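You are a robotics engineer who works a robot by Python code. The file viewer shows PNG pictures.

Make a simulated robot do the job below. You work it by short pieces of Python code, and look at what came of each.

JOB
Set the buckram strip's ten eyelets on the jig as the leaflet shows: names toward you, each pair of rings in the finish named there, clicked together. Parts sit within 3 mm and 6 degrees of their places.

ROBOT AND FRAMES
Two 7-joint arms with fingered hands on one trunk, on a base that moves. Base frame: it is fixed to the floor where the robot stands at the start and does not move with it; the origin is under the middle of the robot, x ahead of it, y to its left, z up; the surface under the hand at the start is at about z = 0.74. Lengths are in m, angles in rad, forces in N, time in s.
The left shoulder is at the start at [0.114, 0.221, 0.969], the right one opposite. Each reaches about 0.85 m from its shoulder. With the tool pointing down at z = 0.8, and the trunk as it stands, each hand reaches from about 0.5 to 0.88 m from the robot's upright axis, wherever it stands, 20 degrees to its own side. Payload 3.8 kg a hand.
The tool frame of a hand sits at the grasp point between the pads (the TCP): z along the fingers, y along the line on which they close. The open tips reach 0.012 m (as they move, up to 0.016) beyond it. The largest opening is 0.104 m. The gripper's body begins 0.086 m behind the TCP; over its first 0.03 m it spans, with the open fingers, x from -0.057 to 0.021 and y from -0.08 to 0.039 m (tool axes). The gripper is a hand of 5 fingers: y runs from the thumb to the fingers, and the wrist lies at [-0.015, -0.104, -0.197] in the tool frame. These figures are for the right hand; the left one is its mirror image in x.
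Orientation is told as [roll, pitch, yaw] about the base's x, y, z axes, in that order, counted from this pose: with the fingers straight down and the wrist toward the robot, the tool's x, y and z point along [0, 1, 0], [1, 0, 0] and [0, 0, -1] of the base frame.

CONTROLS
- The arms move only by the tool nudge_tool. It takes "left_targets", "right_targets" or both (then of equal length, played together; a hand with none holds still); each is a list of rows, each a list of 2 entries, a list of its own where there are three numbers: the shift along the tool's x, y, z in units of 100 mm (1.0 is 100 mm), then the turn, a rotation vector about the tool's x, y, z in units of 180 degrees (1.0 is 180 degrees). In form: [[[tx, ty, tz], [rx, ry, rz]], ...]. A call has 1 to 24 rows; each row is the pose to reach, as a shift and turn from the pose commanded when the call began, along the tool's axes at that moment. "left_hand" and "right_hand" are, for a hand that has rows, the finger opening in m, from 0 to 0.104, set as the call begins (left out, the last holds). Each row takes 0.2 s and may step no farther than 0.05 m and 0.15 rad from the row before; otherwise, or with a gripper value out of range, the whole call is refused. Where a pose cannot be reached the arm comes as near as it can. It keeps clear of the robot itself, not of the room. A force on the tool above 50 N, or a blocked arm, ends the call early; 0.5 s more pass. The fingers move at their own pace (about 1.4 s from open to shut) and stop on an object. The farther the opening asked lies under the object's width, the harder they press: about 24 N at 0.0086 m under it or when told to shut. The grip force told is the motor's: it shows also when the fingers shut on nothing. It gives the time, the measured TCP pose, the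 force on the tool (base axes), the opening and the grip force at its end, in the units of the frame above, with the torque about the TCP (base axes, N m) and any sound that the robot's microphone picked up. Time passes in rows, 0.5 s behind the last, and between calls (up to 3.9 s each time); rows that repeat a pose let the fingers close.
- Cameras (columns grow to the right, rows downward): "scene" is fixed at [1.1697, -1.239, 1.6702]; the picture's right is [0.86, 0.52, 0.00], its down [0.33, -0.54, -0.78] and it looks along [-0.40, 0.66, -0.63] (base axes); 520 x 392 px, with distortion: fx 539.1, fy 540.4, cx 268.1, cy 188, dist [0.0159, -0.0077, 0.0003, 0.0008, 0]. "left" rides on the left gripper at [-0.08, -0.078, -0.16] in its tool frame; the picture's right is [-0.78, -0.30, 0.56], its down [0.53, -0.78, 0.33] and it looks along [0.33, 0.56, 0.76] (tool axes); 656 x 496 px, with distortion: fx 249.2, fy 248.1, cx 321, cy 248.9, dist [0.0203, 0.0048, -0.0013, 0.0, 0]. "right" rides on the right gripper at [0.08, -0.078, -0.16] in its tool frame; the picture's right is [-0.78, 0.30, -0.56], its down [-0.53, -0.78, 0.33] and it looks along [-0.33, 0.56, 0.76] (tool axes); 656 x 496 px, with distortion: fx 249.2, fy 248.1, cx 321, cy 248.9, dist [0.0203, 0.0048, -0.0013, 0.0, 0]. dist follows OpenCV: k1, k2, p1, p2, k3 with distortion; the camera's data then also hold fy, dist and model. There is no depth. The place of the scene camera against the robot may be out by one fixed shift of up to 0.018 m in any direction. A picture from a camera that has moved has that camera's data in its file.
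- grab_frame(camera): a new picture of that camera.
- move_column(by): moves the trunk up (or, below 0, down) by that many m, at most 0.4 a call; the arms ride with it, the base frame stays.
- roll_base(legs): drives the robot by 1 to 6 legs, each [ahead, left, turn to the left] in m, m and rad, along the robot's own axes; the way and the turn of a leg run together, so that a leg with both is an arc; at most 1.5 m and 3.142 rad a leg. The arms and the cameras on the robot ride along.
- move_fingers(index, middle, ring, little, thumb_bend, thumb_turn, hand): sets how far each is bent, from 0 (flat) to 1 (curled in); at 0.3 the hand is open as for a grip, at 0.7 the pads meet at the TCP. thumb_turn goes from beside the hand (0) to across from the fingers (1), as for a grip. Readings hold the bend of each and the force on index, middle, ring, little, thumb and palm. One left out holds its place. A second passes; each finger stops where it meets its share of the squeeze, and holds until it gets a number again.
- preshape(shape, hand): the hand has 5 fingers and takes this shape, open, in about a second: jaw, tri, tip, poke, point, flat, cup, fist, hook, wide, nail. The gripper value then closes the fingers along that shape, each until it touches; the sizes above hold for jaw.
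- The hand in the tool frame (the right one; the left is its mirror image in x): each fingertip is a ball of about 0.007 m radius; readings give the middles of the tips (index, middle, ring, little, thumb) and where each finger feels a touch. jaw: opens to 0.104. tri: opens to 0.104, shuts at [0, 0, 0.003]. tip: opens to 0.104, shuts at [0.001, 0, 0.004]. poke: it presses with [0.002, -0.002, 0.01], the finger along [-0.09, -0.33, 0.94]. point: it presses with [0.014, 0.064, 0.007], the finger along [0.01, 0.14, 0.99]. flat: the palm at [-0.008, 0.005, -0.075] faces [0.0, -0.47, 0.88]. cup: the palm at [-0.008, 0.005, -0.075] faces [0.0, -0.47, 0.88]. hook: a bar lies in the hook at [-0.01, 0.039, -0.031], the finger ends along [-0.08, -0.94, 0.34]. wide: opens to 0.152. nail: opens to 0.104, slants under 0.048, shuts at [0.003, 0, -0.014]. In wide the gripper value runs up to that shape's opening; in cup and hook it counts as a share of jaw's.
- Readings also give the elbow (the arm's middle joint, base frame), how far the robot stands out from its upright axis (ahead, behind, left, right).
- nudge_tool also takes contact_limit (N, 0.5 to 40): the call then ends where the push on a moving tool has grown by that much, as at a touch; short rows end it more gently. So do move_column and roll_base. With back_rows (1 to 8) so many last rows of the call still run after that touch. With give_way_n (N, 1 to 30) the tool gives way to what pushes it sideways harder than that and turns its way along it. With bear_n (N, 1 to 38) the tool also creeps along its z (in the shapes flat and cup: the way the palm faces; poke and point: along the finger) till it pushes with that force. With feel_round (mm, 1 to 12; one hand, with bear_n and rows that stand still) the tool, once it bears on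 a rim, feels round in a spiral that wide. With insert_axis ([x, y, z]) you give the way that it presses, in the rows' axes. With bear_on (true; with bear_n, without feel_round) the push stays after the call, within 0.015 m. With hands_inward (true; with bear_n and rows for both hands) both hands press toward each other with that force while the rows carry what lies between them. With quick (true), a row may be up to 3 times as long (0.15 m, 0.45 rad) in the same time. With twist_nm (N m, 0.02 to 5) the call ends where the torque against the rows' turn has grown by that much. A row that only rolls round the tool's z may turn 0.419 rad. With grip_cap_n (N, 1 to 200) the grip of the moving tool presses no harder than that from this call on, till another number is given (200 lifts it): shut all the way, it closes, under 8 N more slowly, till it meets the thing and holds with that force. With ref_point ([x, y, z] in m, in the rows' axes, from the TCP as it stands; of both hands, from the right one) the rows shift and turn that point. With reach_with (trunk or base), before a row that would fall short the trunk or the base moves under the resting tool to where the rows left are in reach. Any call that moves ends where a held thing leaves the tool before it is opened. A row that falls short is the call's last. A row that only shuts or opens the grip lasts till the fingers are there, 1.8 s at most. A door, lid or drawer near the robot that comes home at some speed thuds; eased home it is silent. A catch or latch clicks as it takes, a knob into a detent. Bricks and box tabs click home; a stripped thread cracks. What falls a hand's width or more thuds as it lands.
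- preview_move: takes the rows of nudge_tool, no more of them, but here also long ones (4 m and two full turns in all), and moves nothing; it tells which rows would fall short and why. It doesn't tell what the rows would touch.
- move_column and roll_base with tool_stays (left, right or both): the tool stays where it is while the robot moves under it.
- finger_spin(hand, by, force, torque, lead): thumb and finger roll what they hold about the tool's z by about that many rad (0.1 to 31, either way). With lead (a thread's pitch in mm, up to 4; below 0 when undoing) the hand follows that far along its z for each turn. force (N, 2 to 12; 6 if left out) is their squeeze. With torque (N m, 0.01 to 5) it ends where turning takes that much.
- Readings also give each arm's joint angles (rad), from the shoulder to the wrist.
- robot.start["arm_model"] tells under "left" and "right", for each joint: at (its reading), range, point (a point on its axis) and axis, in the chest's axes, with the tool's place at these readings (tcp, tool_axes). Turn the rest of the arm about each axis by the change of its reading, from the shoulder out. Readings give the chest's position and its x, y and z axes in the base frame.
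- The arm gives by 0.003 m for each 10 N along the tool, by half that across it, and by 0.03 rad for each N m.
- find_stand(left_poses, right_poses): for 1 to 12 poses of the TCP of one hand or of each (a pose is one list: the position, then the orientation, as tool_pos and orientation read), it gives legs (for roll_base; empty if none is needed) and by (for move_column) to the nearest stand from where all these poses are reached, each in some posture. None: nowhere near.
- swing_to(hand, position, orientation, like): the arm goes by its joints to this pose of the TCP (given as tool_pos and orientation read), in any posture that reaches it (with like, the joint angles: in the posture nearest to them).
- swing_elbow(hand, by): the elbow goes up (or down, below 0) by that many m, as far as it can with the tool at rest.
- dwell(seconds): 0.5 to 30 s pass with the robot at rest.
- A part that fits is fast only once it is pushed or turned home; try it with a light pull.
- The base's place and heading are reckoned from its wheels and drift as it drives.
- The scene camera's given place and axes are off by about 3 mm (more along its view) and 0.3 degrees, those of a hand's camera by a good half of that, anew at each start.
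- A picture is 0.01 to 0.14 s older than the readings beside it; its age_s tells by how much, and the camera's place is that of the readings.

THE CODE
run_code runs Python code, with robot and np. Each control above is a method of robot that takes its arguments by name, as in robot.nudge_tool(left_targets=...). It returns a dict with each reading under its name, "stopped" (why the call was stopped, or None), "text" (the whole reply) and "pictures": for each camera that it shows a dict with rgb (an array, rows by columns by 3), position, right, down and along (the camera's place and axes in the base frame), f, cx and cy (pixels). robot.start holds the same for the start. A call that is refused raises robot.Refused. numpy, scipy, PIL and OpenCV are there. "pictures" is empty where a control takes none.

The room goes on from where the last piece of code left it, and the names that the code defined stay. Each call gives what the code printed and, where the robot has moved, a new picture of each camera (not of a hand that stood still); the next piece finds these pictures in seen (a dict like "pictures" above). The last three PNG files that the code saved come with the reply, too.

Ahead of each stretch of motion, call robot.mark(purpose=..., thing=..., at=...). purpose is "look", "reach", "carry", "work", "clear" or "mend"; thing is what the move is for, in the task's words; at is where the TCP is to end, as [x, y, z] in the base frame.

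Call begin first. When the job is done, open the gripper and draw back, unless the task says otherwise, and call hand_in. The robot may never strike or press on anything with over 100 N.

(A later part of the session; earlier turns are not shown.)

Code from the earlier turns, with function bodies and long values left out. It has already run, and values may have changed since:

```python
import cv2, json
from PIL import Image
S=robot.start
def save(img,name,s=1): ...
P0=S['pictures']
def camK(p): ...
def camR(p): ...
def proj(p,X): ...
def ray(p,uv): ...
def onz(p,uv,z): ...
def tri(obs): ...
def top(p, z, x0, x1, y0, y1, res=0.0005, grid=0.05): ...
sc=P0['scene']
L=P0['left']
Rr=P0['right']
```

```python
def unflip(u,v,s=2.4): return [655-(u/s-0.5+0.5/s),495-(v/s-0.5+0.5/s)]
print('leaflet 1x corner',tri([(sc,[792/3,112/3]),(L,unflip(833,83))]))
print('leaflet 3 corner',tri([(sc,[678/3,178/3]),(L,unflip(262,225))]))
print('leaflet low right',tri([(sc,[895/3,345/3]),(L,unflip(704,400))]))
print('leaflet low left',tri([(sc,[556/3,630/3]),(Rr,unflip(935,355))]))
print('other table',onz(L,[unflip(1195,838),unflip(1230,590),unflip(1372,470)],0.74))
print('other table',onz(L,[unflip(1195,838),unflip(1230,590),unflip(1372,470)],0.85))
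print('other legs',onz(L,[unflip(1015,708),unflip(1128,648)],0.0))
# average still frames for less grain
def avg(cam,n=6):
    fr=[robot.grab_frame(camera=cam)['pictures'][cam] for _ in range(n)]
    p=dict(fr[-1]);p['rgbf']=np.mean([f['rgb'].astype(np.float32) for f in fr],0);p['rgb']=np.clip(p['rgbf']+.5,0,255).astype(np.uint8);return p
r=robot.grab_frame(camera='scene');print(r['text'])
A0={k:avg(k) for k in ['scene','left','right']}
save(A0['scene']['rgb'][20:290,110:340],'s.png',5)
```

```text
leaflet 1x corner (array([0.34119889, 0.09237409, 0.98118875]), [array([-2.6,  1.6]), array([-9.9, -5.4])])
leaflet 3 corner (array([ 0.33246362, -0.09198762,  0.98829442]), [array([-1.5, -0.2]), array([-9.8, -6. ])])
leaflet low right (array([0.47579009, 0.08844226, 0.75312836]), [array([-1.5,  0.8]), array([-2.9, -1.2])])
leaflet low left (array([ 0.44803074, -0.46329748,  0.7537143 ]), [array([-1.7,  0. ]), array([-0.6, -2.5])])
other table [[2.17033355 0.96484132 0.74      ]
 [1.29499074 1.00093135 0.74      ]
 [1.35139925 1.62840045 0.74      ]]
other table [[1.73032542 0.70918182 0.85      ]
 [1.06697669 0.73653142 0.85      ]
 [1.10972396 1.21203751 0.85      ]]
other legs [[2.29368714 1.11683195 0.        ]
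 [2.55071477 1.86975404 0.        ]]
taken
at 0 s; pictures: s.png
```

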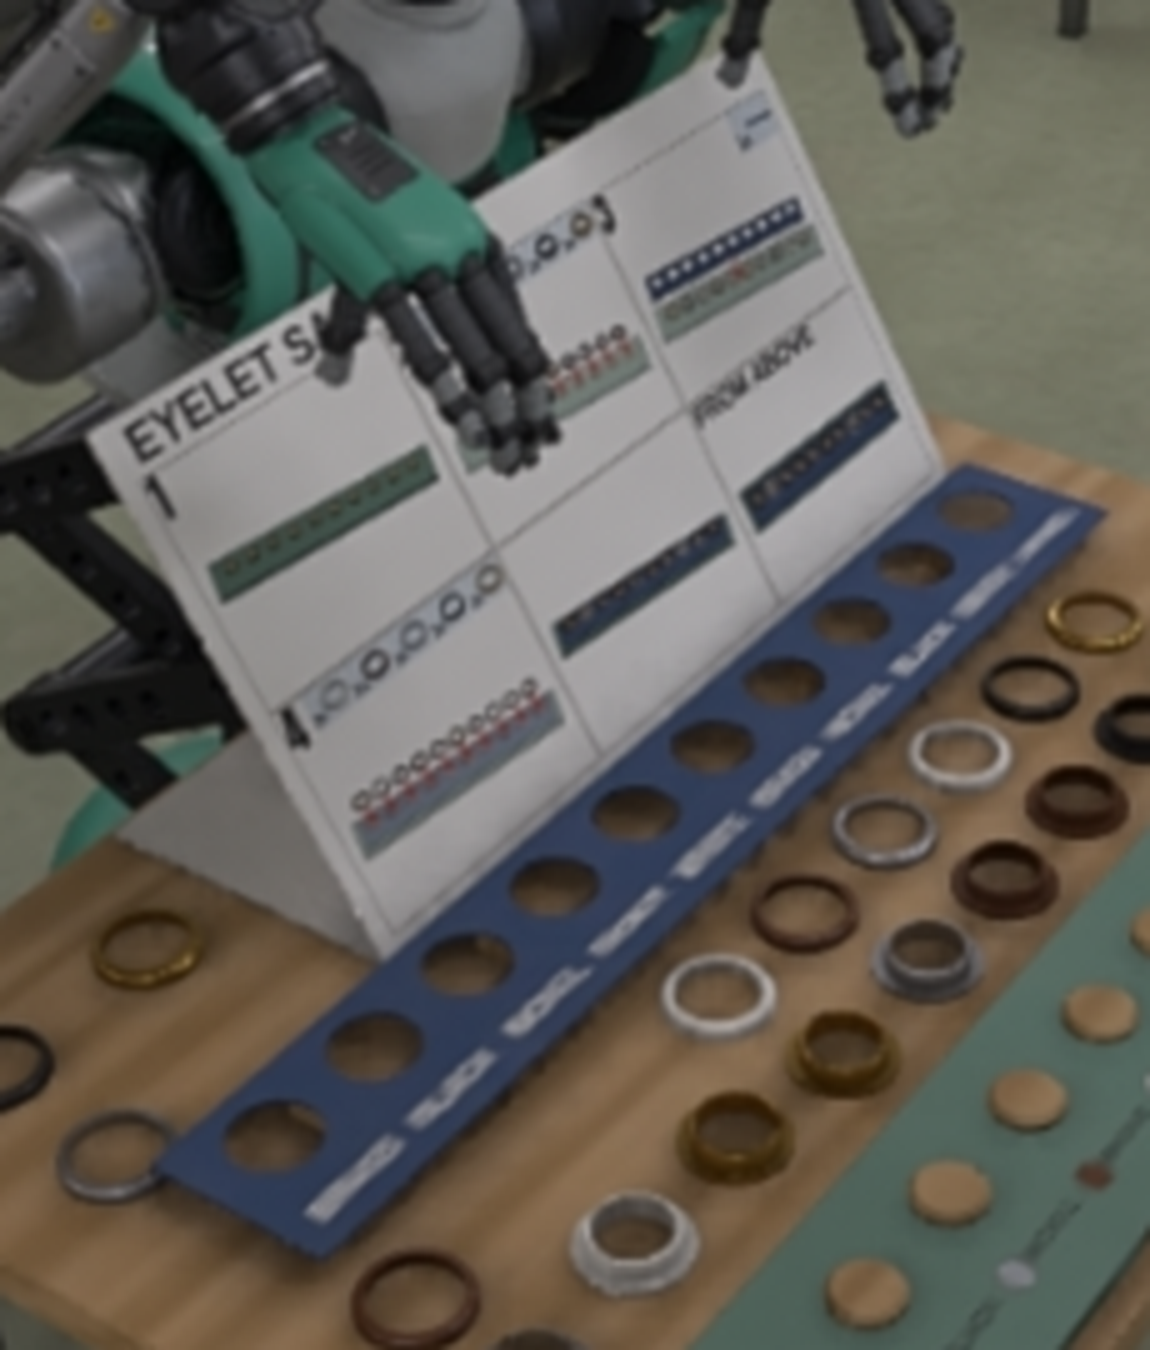

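```python
from scipy.spatial.transform import Rotation as Rot, Slerp
R0=np.array([[0,1,0],[1,0,0],[0,0,-1.]]).T
def o2R(o): return Rot.from_euler('xyz',o).as_matrix()@R0
def R2o(R): return Rot.from_matrix(R@R0.T).as_euler('xyz')
def row(p0,Rc,p,R): return [list(map(float,Rc.T@(np.array(p)-p0)/0.1)),list(map(float,Rot.from_matrix(Rc.T@R).as_rotvec()/np.pi))]
ST=S
def pose(h,st=None):
    st=st or ST
    return np.array(st[h+'_tool_pos']),o2R(st[h+'_orientation'])
p0,Rc=pose('right')
r=robot.preview_move(right_targets=[row(p0,Rc,[0.42,-0.2,0.755],o2R([0,0,0]))]);print(r.keys());print(r['text'])
for x,y in [(0.35,-0.2),(0.42,0.05),(0.42,-0.35),(0.35,-0.35),(0.85,-0.25),(0.88,-0.34),(0.5,0.2),(0.42,0.25)]:
    r=robot.preview_move(right_targets=[row(p0,Rc,[x,y,0.755],o2R([0,0,0]))]);print(x,y,r['text'])
```

```text
dict_keys(['stopped', 'text', 'right hand would fall short', 'right fingertips at the last pose, as now bent (base frame)', 'pictures'])
right hand would fall short: row 1 (row 1: joint 4 at its end (1 is at the shoulder); short by 0.151 m and 0.0 rad; the last pose is in reach with the trunk moved by 0.1 m; with reach_with the robot looks for a place from which the rows are in reach)
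right fingertips at the last pose, as now bent (base frame): [[0.477, -0.193, 0.753], [0.478, -0.21, 0.752], [0.478, -0.227, 0.756], [0.476, -0.242, 0.775], [0.36, -0.199, 0.754]]
0.35 -0.2 right hand would fall short: row 1 (row 1: joint 4 at its end (1 is at the shoulder); short by 0.195 m and 0.0 rad; the last pose is in reach with the trunk moved by 0.15 m; with reach_with the robot looks for a place from which the rows are in reach)
right fingertips at the last pose, as now bent (base frame): [[0.407, -0.193, 0.753], [0.408, -0.21, 0.752], [0.408, -0.227, 0.756], [0.406, -0.242, 0.775], [0.29, -0.199, 0.754]]
0.42 0.05 right hand would fall short: row 1 (row 1: joint 4 at its end (1 is at the shoulder); short by 0.269 m and 0.0 rad; another posture of the arm reaches the last pose; with reach_with the robot looks for a place from which the rows are in reach)
right fingertips at the last pose, as now bent (base frame): [[0.477, 0.057, 0.753], [0.478, 0.04, 0.752], [0.478, 0.023, 0.756], [0.476, 0.008, 0.775], [0.36, 0.051, 0.754]]
0.42 -0.35 right hand would fall short: row 1 (row 1: joint 4 at its end (1 is at the shoulder); short by 0.024 m and 0.0 rad; the last pose is in reach with the trunk moved by 0.05 m; with reach_with the robot looks for a place from which the rows are in reach)
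right fingertips at the last pose, as now bent (base frame): [[0.477, -0.343, 0.753], [0.478, -0.36, 0.752], [0.478, -0.377, 0.756], [0.476, -0.392, 0.775], [0.36, -0.349, 0.754]]
0.35 -0.35 right hand would fall short: row 1 (row 1: joint 4 at its end (1 is at the shoulder); short by 0.118 m and 0.0 rad; the last pose is in reach with the trunk moved by 0.1 m; with reach_with the robot looks for a place from which the rows are in reach)
right fingertips at the last pose, as now bent (base frame): [[0.407, -0.343, 0.753], [0.408, -0.36, 0.752], [0.408, -0.377, 0.756], [0.406, -0.392, 0.775], [0.29, -0.349, 0.754]]
0.85 -0.25 right hand would fall short: row 1 (row 1: joint 1, 2 at its end (1 is at the shoulder); short by 0.06 m and 0.0 rad; the last pose is in reach with the trunk moved by -0.05 m; with reach_with the robot looks for a place from which the rows are in reach)
right fingertips at the last pose, as now bent (base frame): [[0.907, -0.244, 0.753], [0.908, -0.261, 0.752], [0.908, -0.278, 0.756], [0.906, -0.293, 0.775], [0.79, -0.25, 0.754]]
0.88 -0.34 right hand would fall short: row 1 (row 1: joint 2 at its end (1 is at the shoulder); short by 0.086 m and 0.0 rad; no clear posture reaches the last pose from here; it does with the base 0.1 m ahead and 0.0 to the left; with reach_with the robot looks for a place from which the rows are in reach)
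right fingertips at the last pose, as now bent (base frame): [[0.937, -0.334, 0.753], [0.938, -0.351, 0.752], [0.938, -0.368, 0.756], [0.936, -0.383, 0.775], [0.82, -0.34, 0.754]]
0.5 0.2 right hand would fall short: row 1 (row 1: the arm would meet the other arm; short by 0.276 m and 0.0 rad; another posture of the arm reaches the last pose; with reach_with the robot looks for a place from which the rows are in reach)
right fingertips at the last pose, as now bent (base frame): [[0.558, 0.207, 0.753], [0.559, 0.19, 0.752], [0.559, 0.173, 0.756], [0.557, 0.158, 0.775], [0.441, 0.201, 0.754]]
0.42 0.25 right hand would fall short: row 1 (row 1: the arm would meet the other arm; short by 0.309 m and 0.0 rad; another posture of the arm reaches the last pose; with reach_with the robot looks for a place from which the rows are in reach)
right fingertips at the last pose, as now bent (base frame): [[0.478, 0.257, 0.753], [0.479, 0.24, 0.752], [0.479, 0.223, 0.756], [0.477, 0.208, 0.775], [0.361, 0.251, 0.754]]
at 0 s; pictures: scene
```

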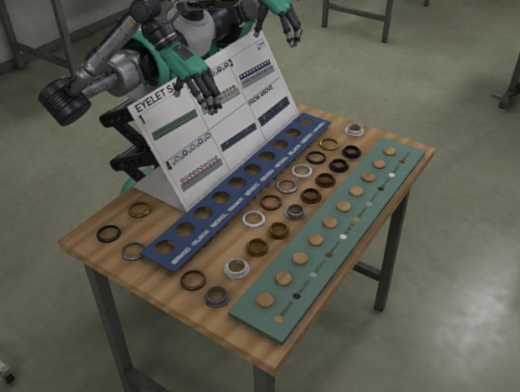

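```python
AM=S['arm_model']
def fk(h,q,full=False):
    m=AM[h];R=np.eye(3);t=np.zeros(3);pts=[];axs=[]
    for i in range(7):
        a=np.array(m['axis'][i]);a/=np.linalg.norm(a);p=np.array(m['point'][i])
        pts.append(R@p+t);axs.append(R@a)
        Ri=Rot.from_rotvec(a*(q[i]-m['at'][i])).as_matrix()
        t=t+R@(p-Ri@p);R=R@Ri
    P=R@np.array(m['tcp'])+t;Rt=R@np.array(m['tool_axes']).T
    return (P,Rt,np.array(pts),np.array(axs)) if full else (P,Rt)
def ik(h,P,Rt,q0,it=60):
    q=np.array(q0,float);lo,hi=np.array(AM[h]['range']).T
    for _ in range(it):
        p,R,pts,axs=fk(h,q,True)
        e=np.r_[P-p,0.3*Rot.from_matrix(Rt@R.T).as_rotvec()]
        if np.linalg.norm(e)<2e-4:break
        J=np.r_[np.cross(axs,p-pts).T,0.3*axs.T]
        free=np.ones(7,bool)
        for k in range(2):
            Jf=J*free;dq=Jf.T@np.linalg.solve(Jf@Jf.T+1e-4*np.eye(6),e)
            free&=~(((q>=hi-1e-6)&(dq>0))|((q<=lo+1e-6)&(dq<0)))
        dq*=min(1,0.4/max(1e-9,np.abs(dq).max()))
        q=np.clip(q+dq,lo,hi)
    return q,np.linalg.norm(e)
rng=np.random.default_rng(0)
def best(h,P,R,cp,cR,n=8):
    lo,hi=np.array(AM[h]['range']).T;out=[]
    for k in range(n):
        q0=np.array([0.5,0.8,0.3,1.6,1.5,-1.0,0.4])+rng.normal(0,0.5,7)
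        q,e=ik(h,cR.T@(P-cp),cR.T@R,np.clip(q0,lo,hi))
        if e<1e-3: out.append((min((q-lo).min(),(hi-q).min()),q,cp+cR@fk(h,q,True)[2][3]))
    return max(out,key=lambda a:a[0]) if out else None
for up in [0.05,0.12,0.2]:
    print('up',up);cp=np.array([0,0,0.969+up]);cR=np.eye(3)
    for x in [0.38,0.45,0.55,0.65,0.72,0.76]:
        s=''
        for y in [-0.4,-0.22,-0.05,0.1,0.2]:
            b=best('right',np.array([x,y,0.755]),o2R([0,0,0]),cp,cR,5)
            s+=('  %.2f/%.2f'%(b[0],b[2][2]) if b else '  ---------')
        print(x,s)
```

```text
up 0.05
0.38   0.23/0.82  ---------  0.15/0.88  0.16/0.89  0.14/0.87
0.45   0.44/0.80  0.23/1.12  0.28/0.83  0.35/0.93  0.16/0.87
0.55   0.82/0.91  0.62/0.86  0.48/0.87  0.28/0.84  0.10/0.93
0.65   0.88/0.90  0.77/0.89  0.70/0.91  0.26/0.95  ---------
0.72   0.54/0.94  0.69/0.89  0.48/0.95  ---------  ---------
0.76   ---------  0.36/0.97  ---------  ---------  ---------
up 0.12
0.38   0.31/0.83  0.08/0.86  0.23/0.82  0.50/1.05  0.23/0.91
0.45   0.52/0.81  0.31/0.95  0.45/0.89  0.43/1.11  0.20/0.92
0.55   0.89/0.96  0.70/0.91  0.56/0.87  0.42/0.92  0.06/0.97
0.65   1.02/0.95  0.90/0.93  0.62/0.93  0.16/0.98  ---------
0.72   0.18/1.02  0.79/0.98  0.40/0.99  ---------  ---------
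0.76   ---------  ---------  ---------  ---------  ---------
up 0.2
0.38   0.47/0.92  0.26/0.89  0.39/0.88  0.42/0.91  0.23/0.97
0.45   0.67/0.98  0.47/0.88  0.60/0.92  0.52/0.96  0.16/0.97
0.55   1.04/1.00  0.84/0.93  0.76/0.95  0.38/0.98  ---------
0.65   0.87/1.00  0.91/0.99  0.59/1.00  ---------  ---------
0.72   ---------  0.46/1.04  ---------  ---------  ---------
0.76   ---------  ---------  ---------  ---------  ---------
at 0 s; pictures: none, as the robot has not moved
```

```python
def leg(a,b):
    d=np.array(b[:2])-a[:2];th=b[2]-a[2];c,s=np.cos(a[2]),np.sin(a[2])
    dl=np.array([c*d[0]+s*d[1],-s*d[0]+c*d[1]])
    if abs(th)<1e-6:return [dl[0],dl[1],0.]
    V=np.array([[np.sin(th),-(1-np.cos(th))],[1-np.cos(th),np.sin(th)]])/th
    v=np.linalg.solve(V,dl);return [float(v[0]),float(v[1]),float(th)]
def trace(a,l,n=40):
    p=np.array(a,float);out=[]
    for i in range(n):
        th=p[2]+l[2]/n/2;p=p+[(np.cos(th)*l[0]-np.sin(th)*l[1])/n,(np.sin(th)*l[0]+np.cos(th)*l[1])/n,l[2]/n];out.append(p)
    return np.array(out)
def dbox(p,x0,x1,y0,y1): return np.hypot(np.maximum(0,np.maximum(x0-p[:,0],p[:,0]-x1)),np.maximum(0,np.maximum(y0-p[:,1],p[:,1]-y1)))
W=[[0,0,0],[-0.04,0.40,-0.35],[0.62,0.62,-1.6],[1.33,0.2,-2.85],[1.235,-0.305,-3.175]]
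for a,b in zip(W,W[1:]):
    l=leg(np.array(a),b);t=trace(a,l);print(np.round(l,3),t[-1].round(3),'table',dbox(t,0.27,0.905,-0.72,0.18).min().round(3),'other',dbox(t,1.25,2.2,0.95,1.7).min().round(3))
```

```text
[-0.11   0.389 -0.35 ] [-0.04  0.4  -0.35] table 0.273 other 1.402
[ 0.201  0.715 -1.25 ] [ 0.62  0.62 -1.6 ] table 0.38 other 0.711
[-0.106  0.875 -1.25 ] [ 1.33  0.2  -2.85] table 0.362 other 0.472
[ 0.16   0.491 -0.325] [ 1.235 -0.305 -3.175] table 0.33 other 0.763
at 0 s; pictures: none, as the robot has not moved
```

```python
W=[[0,0,0],[-0.08,0.42,-0.35],[0.62,0.64,-1.6],[1.36,0.2,-2.85],[1.235,-0.305,-3.175]]
robot.mark(purpose='reach',thing='the front of the jig, where the names face me',at=[0.8,-0.29,1.15])
ST=robot.move_column(by=0.12);print(ST['text'])
if not ST['stopped'] and min(ST['left_tool_pos'][2],ST['right_tool_pos'][2])>1.1:
    ST=robot.roll_base(legs=[leg(np.array(W[0]),W[1]),leg(np.array(W[1]),W[2])]);print(ST['text'])
```

```text
time: 2.0
left_tool_pos: [0.4321, -0.0118, 1.1508]
left_orientation: [0.003, 0.004, 0.0]
left_ft_force: [0.2, -0.3, -0.4]
left_torque: [0.03, 0.0, 0.0]
left_finger_gap: 0.1035
left_finger_force: 0.0
left_shape: jaw
left_bend: [0.3, 0.3, 0.3, 0.3, 0.3, 0.97]
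left_finger forces: [0.1, 0.1, 0.0, 0.1, 0.1, 0.1]
left_fingertips: [[-0.0052, 0.0582, 0.0034], [0.0107, 0.0597, 0.0039], [0.0283, 0.0601, 0.0002], [0.0433, 0.0569, -0.0196], [-0.0005, -0.0601, 0.0012]]
left_joint angles: [1.972, 0.335, -1.065, 1.871, 1.267, -2.012, 1.365]
left_elbow: [0.3339, 0.2925, 1.1914]
right_tool_pos: [0.4437, -0.3874, 1.1486]
right_orientation: [0.005, 0.001, 0.0]
right_ft_force: [0.6, 0.2, 0.2]
right_torque: [-0.01, 0.0, -0.04]
right_finger_gap: 0.1038
right_finger_force: 0.0
right_shape: jaw
right_bend: [0.3, 0.3, 0.3, 0.3, 0.3, 0.97]
right_finger forces: [0.1, 0.0, 0.0, 0.1, 0.1, 0.0]
right_fingertips: [[0.0062, 0.0575, 0.0036], [-0.0112, 0.0583, 0.0037], [-0.028, 0.0591, 0.0003], [-0.0428, 0.0569, -0.0194], [0.0001, -0.0592, 0.0029]]
right_joint angles: [0.454, 1.772, 0.316, 1.922, 1.73, -1.449, 0.412]
right_elbow: [0.0706, -0.5043, 1.1855]
trunk travel left (down, up): [-0.195, 0.261]
robot x, y, heading: [-0.0006, -0.0025, 0.0]
stands out: [0.521, 0.316, 0.358, 0.575]
chest position: [0.0219, 0.0013, 1.1217]
chest axes: [[0.9839, 0.0001, -0.1787], [0.0, 1.0, 0.0002], [0.1787, -0.0002, 0.9839]]
time: 9.1
left_tool_pos: [0.594, 0.2135, 1.1536]
left_orientation: [0.003, 0.003, -1.582]
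left_ft_force: [0.6, -0.2, -0.7]
left_torque: [0.01, 0.02, -0.03]
left_finger_gap: 0.1035
left_finger_force: 0.1
left_shape: jaw
left_bend: [0.3, 0.3, 0.3, 0.3, 0.3, 0.97]
left_finger forces: [0.0, 0.0, 0.0, 0.0, 0.0, 0.0]
left_fingertips: [[-0.0052, 0.0582, 0.0034], [0.0107, 0.0597, 0.0039], [0.0283, 0.0601, 0.0002], [0.0433, 0.0569, -0.0196], [-0.0005, -0.0601, 0.0012]]
left_joint angles: [1.974, 0.333, -1.063, 1.871, 1.269, -2.014, 1.365]
left_elbow: [0.8972, 0.3068, 1.1907]
right_tool_pos: [0.2193, 0.2061, 1.1486]
right_orientation: [0.004, 0.0, -1.58]
right_ft_force: [0.5, 0.1, -1.0]
right_torque: [-0.01, 0.0, -0.01]
right_finger_gap: 0.1038
right_finger_force: 0.1
right_shape: jaw
right_bend: [0.3, 0.3, 0.3, 0.3, 0.3, 0.97]
right_finger forces: [0.1, 0.1, 0.1, 0.0, 0.0, 0.0]
right_fingertips: [[0.0062, 0.0575, 0.0036], [-0.0112, 0.0583, 0.0037], [-0.028, 0.0591, 0.0003], [-0.0428, 0.0569, -0.0194], [0.0001, -0.0592, 0.0029]]
right_joint angles: [0.454, 1.773, 0.318, 1.922, 1.73, -1.449, 0.41]
right_elbow: [0.0997, 0.5825, 1.1889]
trunk travel left (down, up): [-0.196, 0.261]
robot x, y, heading: [0.6086, 0.6457, -1.585]
stands out: [0.52, 0.358, 0.358, 0.574]
chest position: [0.6101, 0.6236, 1.1214]
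chest axes: [[-0.0111, -0.984, -0.178], [0.9999, -0.0111, -0.0005], [-0.0015, -0.178, 0.984]]
cut short: leg 2
at 9 s; pictures: scene, right, left
```

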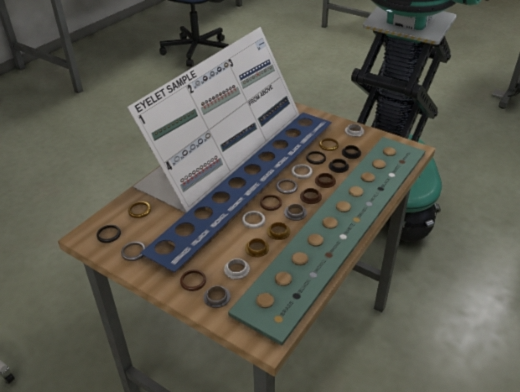

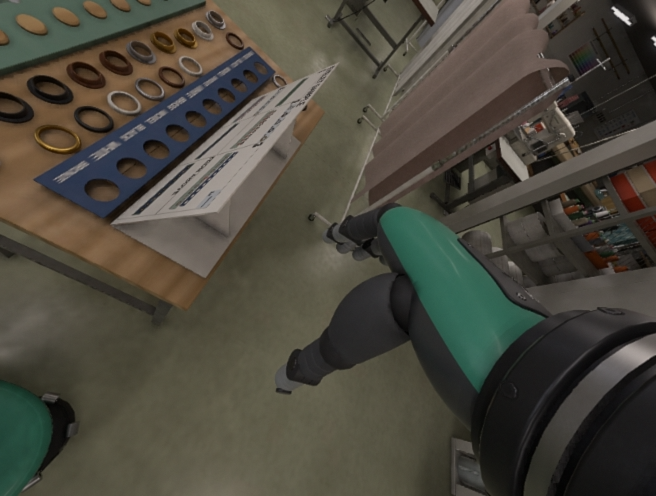

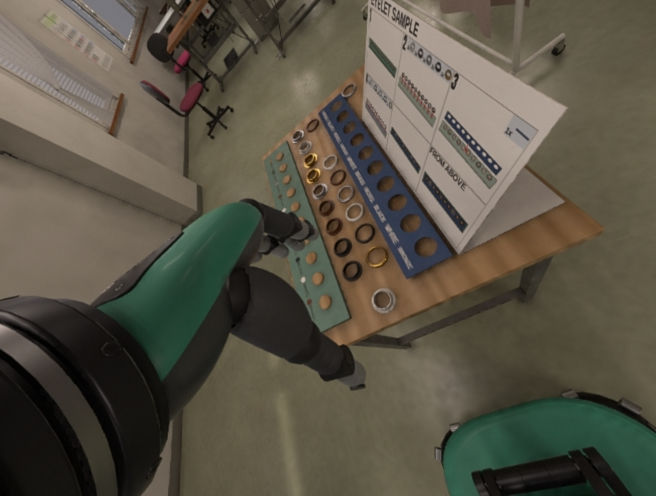

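```python
print(ST['stopped'],{k:v for k,v in ST.items() if 'cut' in k or 'sound' in k})
A1={k:avg(k,8) for k in ['scene','left','right']}
def plane(p,O,U,V,w,h,res):
    a=np.arange(0,w,res);b=np.arange(0,h,res)
    X=np.array(O)+a[None,:,None]*np.array(U)+b[:,None,None]*np.array(V)
    uv=proj(p,X).astype(np.float32)
    return cv2.remap(p['rgb'],uv[...,0],uv[...,1],cv2.INTER_CUBIC)
U=np.array([0.033,1,0]);U/=np.linalg.norm(U);V=np.array([0.135,-0.0045,-0.26]);V/=np.linalg.norm(V)
save(plane(A1['scene'],[0.295,-0.5,1.04],U,V,0.66,0.36,0.00045),'a.png')
save(A1['left']['rgb'][0:330,250:620],'b.png',4)
save(A1['right']['rgb'][0:320,0:360],'c.png',4)
```

```text
None {'cut short': 'leg 2'}
at 9 s; pictures: a.png, b.png, c.png
```

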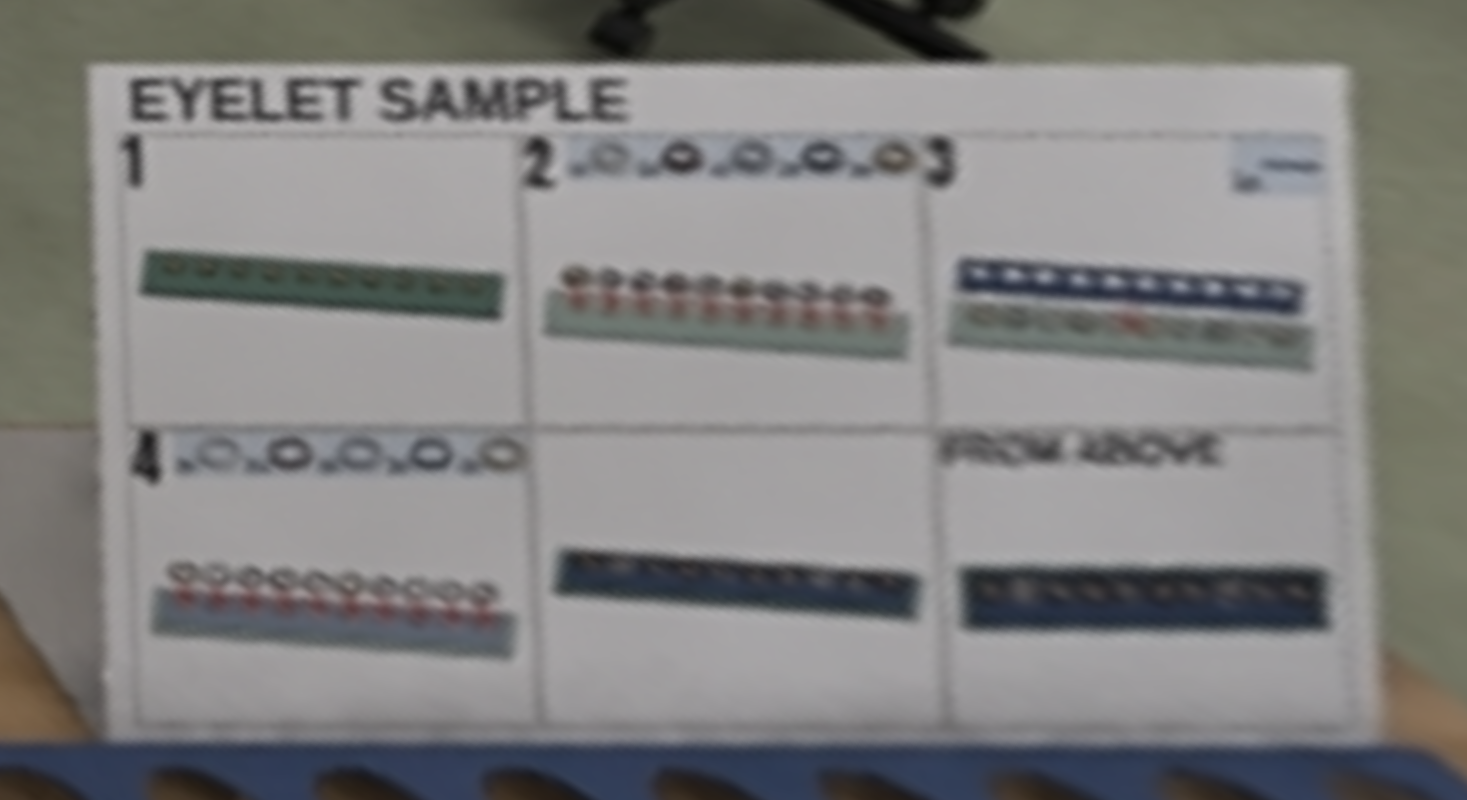

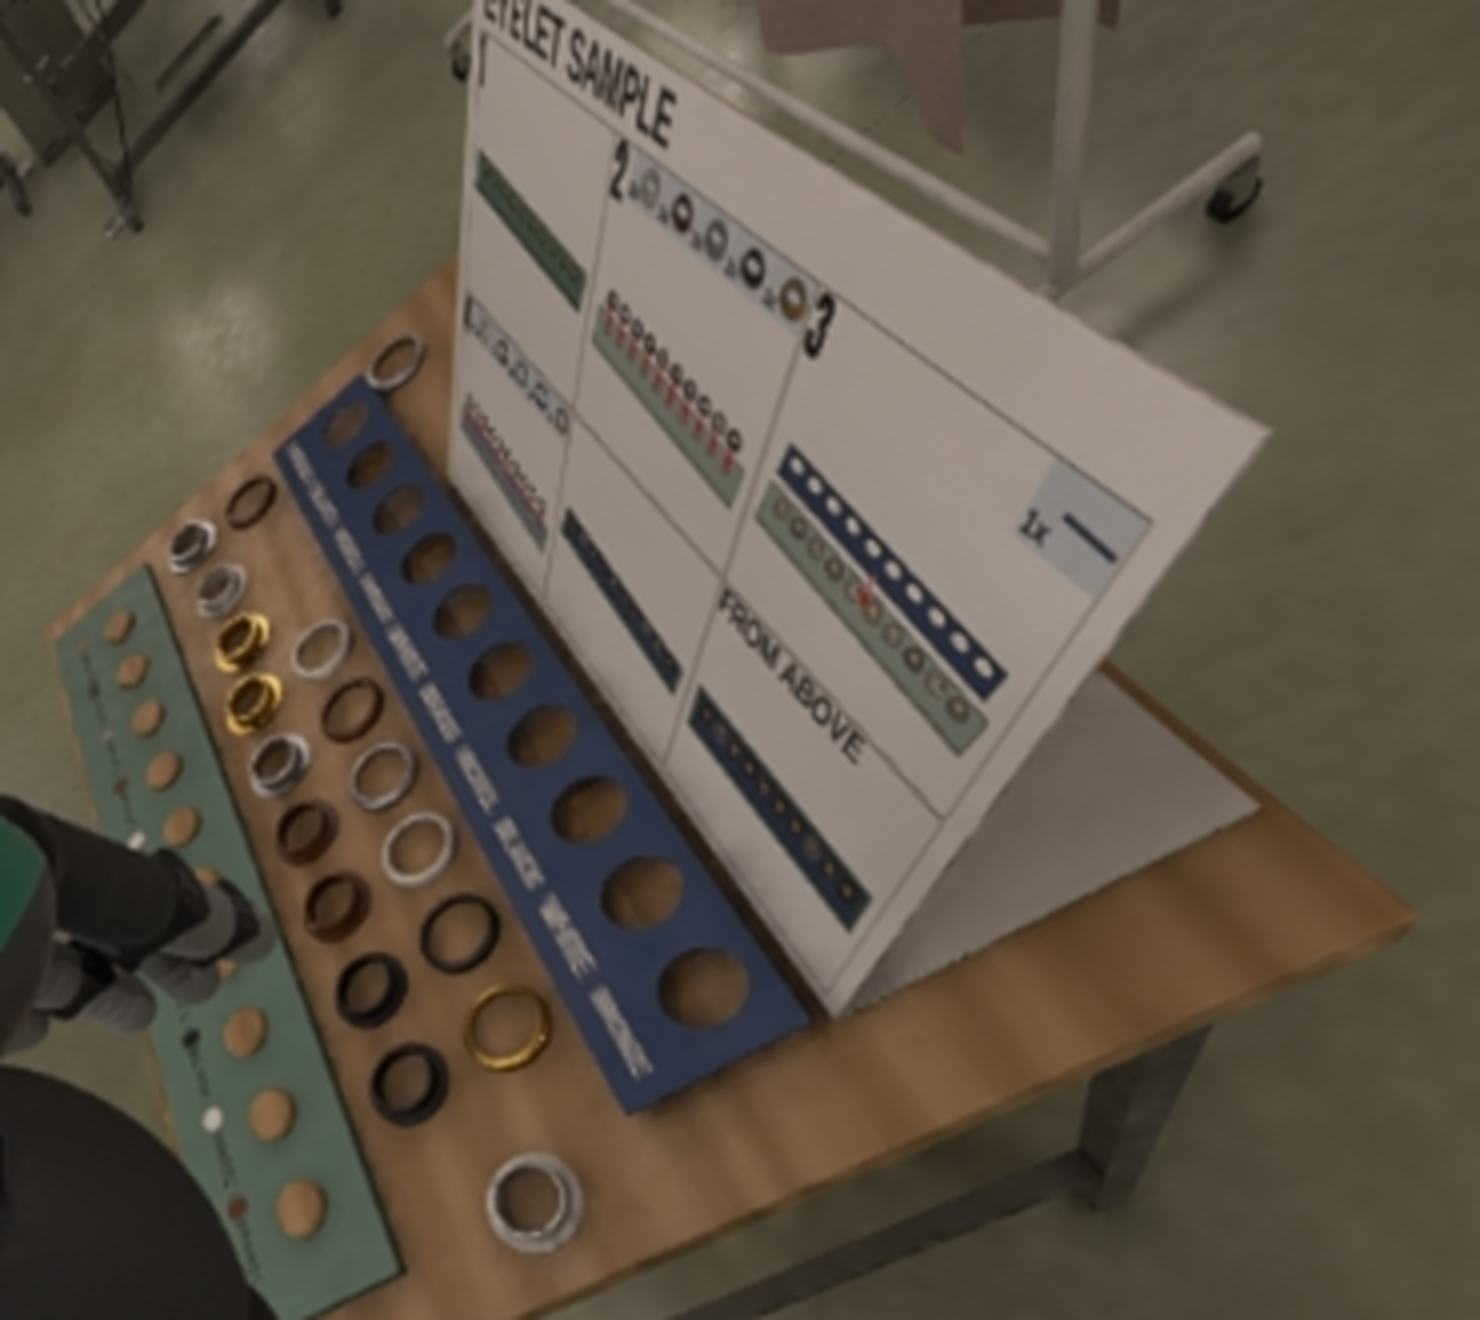

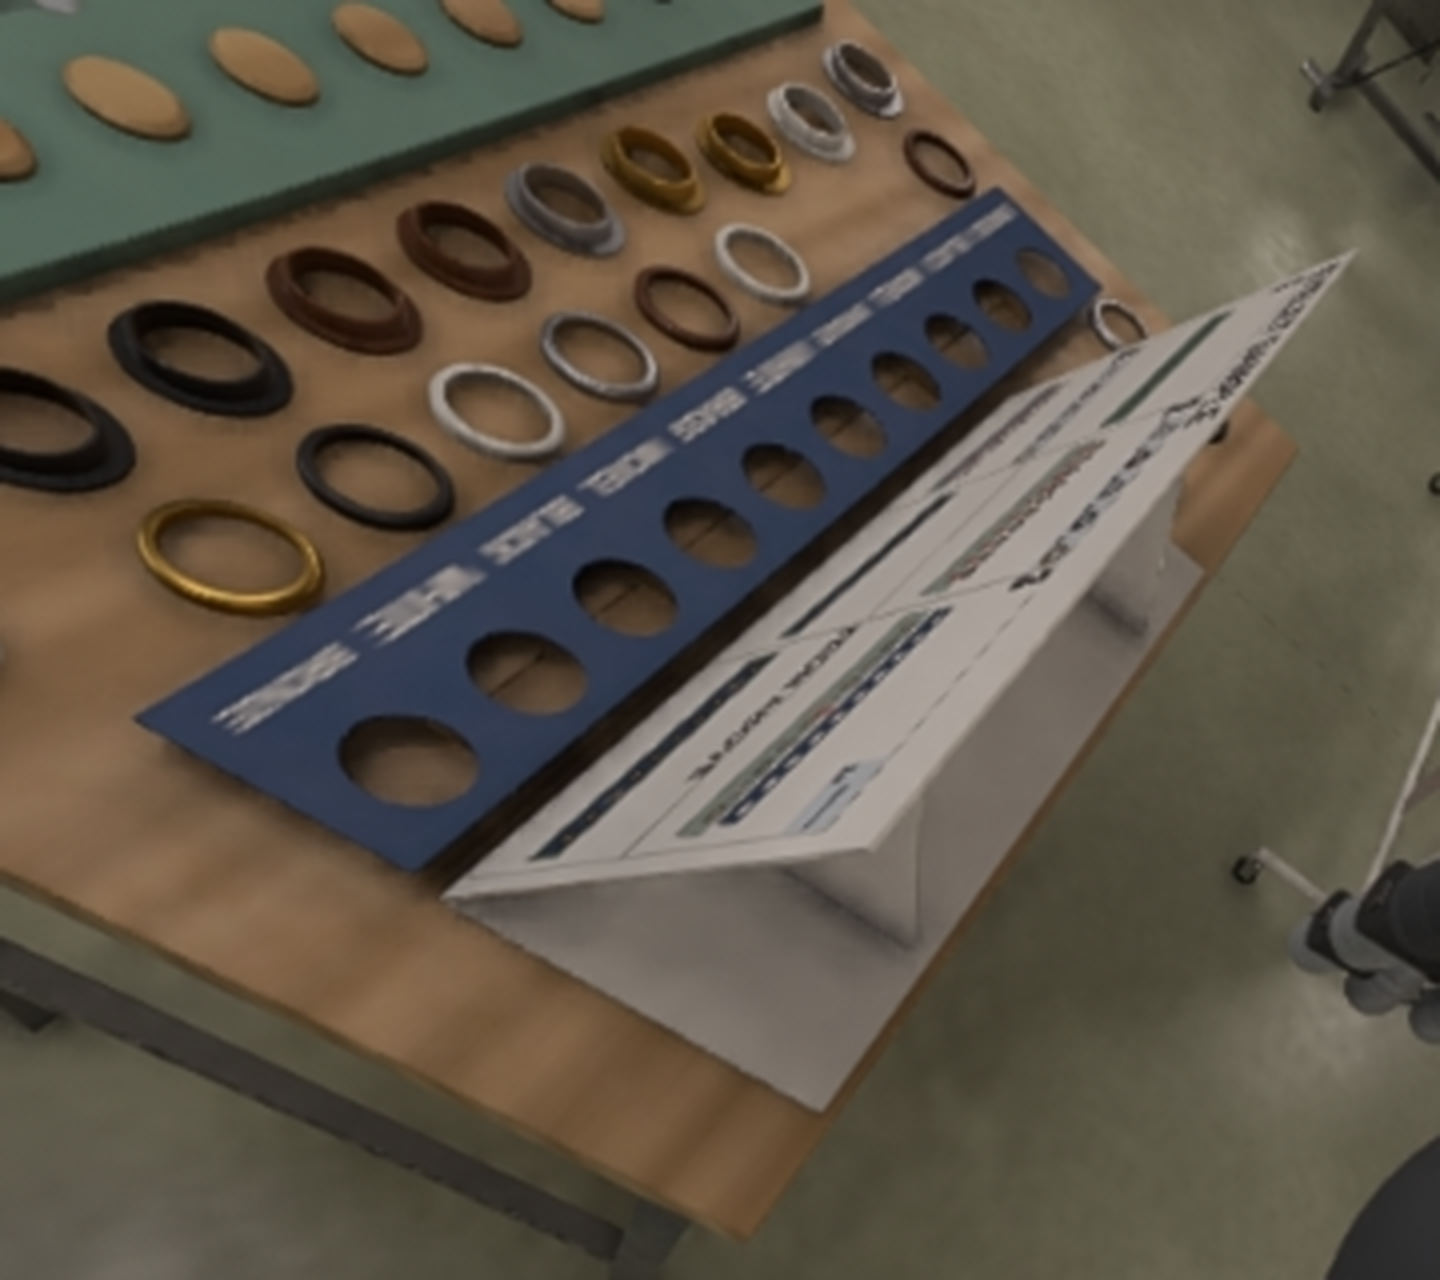

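```python
cur=np.array(ST['robot x, y, heading'])
W2=[cur,[1.37,0.2,-2.85],[1.235,-0.305,-3.175]]
legs=[leg(np.array(a),b) for a,b in zip(W2,W2[1:])]
for a,l in zip(W2,legs):
    t=trace(a,l);print(np.round(l,3),'table',dbox(t,0.27,0.905,-0.72,0.16).min().round(3),'other',dbox(t,1.25,2.2,0.95,1.7).min().round(3))
ST=robot.roll_base(legs=legs);print(ST['text'])
```

```text
[-0.11   0.937 -1.265] table 0.408 other 0.443
[ 0.2    0.486 -0.325] table 0.33 other 0.763
time: 17.6
left_tool_pos: [0.8345, -0.2959, 1.1524]
left_orientation: [0.003, 0.006, 3.132]
left_ft_force: [-0.9, -0.3, 0.6]
left_torque: [0.03, -0.01, 0.01]
left_finger_gap: 0.1035
left_finger_force: 0.1
left_shape: jaw
left_bend: [0.3, 0.3, 0.3, 0.3, 0.3, 0.97]
left_finger forces: [0.1, 0.0, 0.0, 0.0, 0.0, 0.0]
left_fingertips: [[-0.0052, 0.0582, 0.0034], [0.0107, 0.0597, 0.0039], [0.0283, 0.0601, 0.0002], [0.0433, 0.0569, -0.0196], [-0.0005, -0.0601, 0.0012]]
left_joint angles: [1.974, 0.333, -1.063, 1.871, 1.269, -2.014, 1.365]
left_elbow: [0.9289, -0.5988, 1.1909]
right_tool_pos: [0.8236, 0.0792, 1.1487]
right_orientation: [0.002, 0.0, 3.136]
right_ft_force: [0.2, -0.8, 0.3]
right_torque: [0.03, 0.0, -0.03]
right_finger_gap: 0.1038
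right_finger_force: 0.1
right_shape: jaw
right_bend: [0.3, 0.3, 0.3, 0.3, 0.3, 0.97]
right_finger forces: [0.1, 0.1, 0.0, 0.0, 0.0, 0.1]
right_fingertips: [[0.0062, 0.0575, 0.0036], [-0.0112, 0.0583, 0.0037], [-0.028, 0.0591, 0.0003], [-0.0428, 0.0569, -0.0194], [0.0001, -0.0592, 0.0029]]
right_joint angles: [0.454, 1.773, 0.316, 1.922, 1.73, -1.449, 0.41]
right_elbow: [1.1969, 0.1987, 1.1875]
trunk travel left (down, up): [-0.196, 0.261]
robot x, y, heading: [1.2632, -0.3115, 3.136]
stands out: [0.52, 0.366, 0.358, 0.574]
chest position: [1.2433, -0.309, 1.1216]
chest axes: [[-0.984, 0.0076, -0.1781], [-0.0077, -1.0, -0.0006], [-0.1781, 0.0008, 0.984]]
cut short: leg 1
at 18 s; pictures: scene, right, left
```

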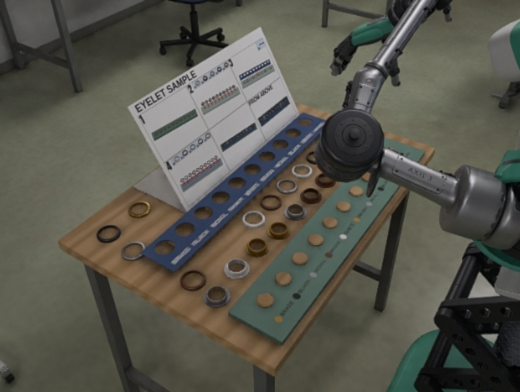

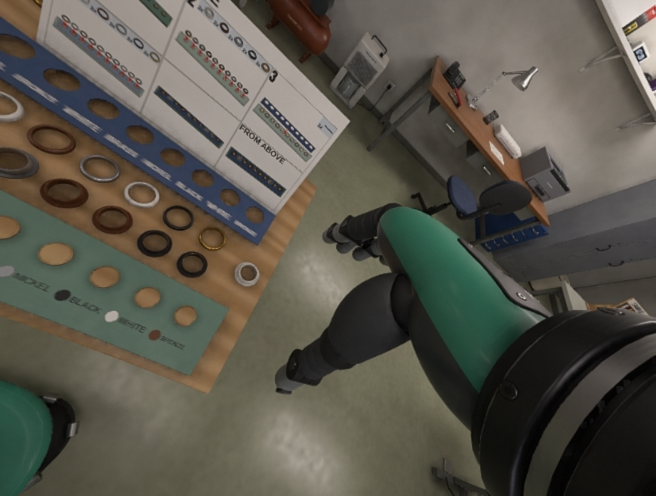

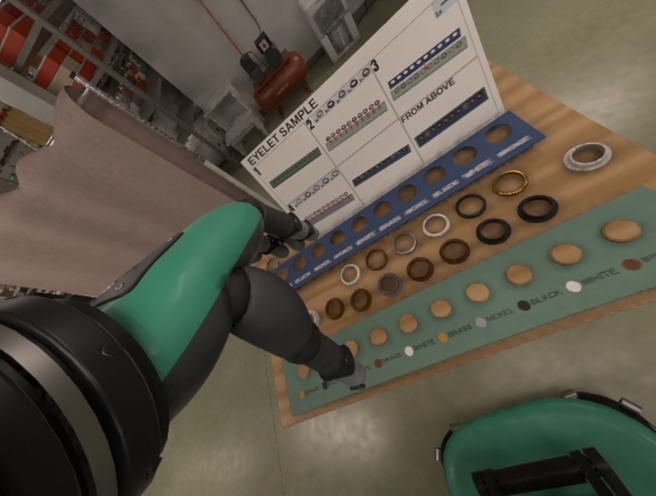

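```python
A2={k:avg(k,8) for k in ['scene','left','right']}
for k in ['left','right']: save(top(A2[k],0.74,0.25,0.95,-0.75,0.25,0.00065),'t_%s.png'%k)
save(A2['left']['rgb'][0:330,230:656],'b.png',3.6)
```

```text
at 18 s; pictures: t_left.png, t_right.png, b.png
```

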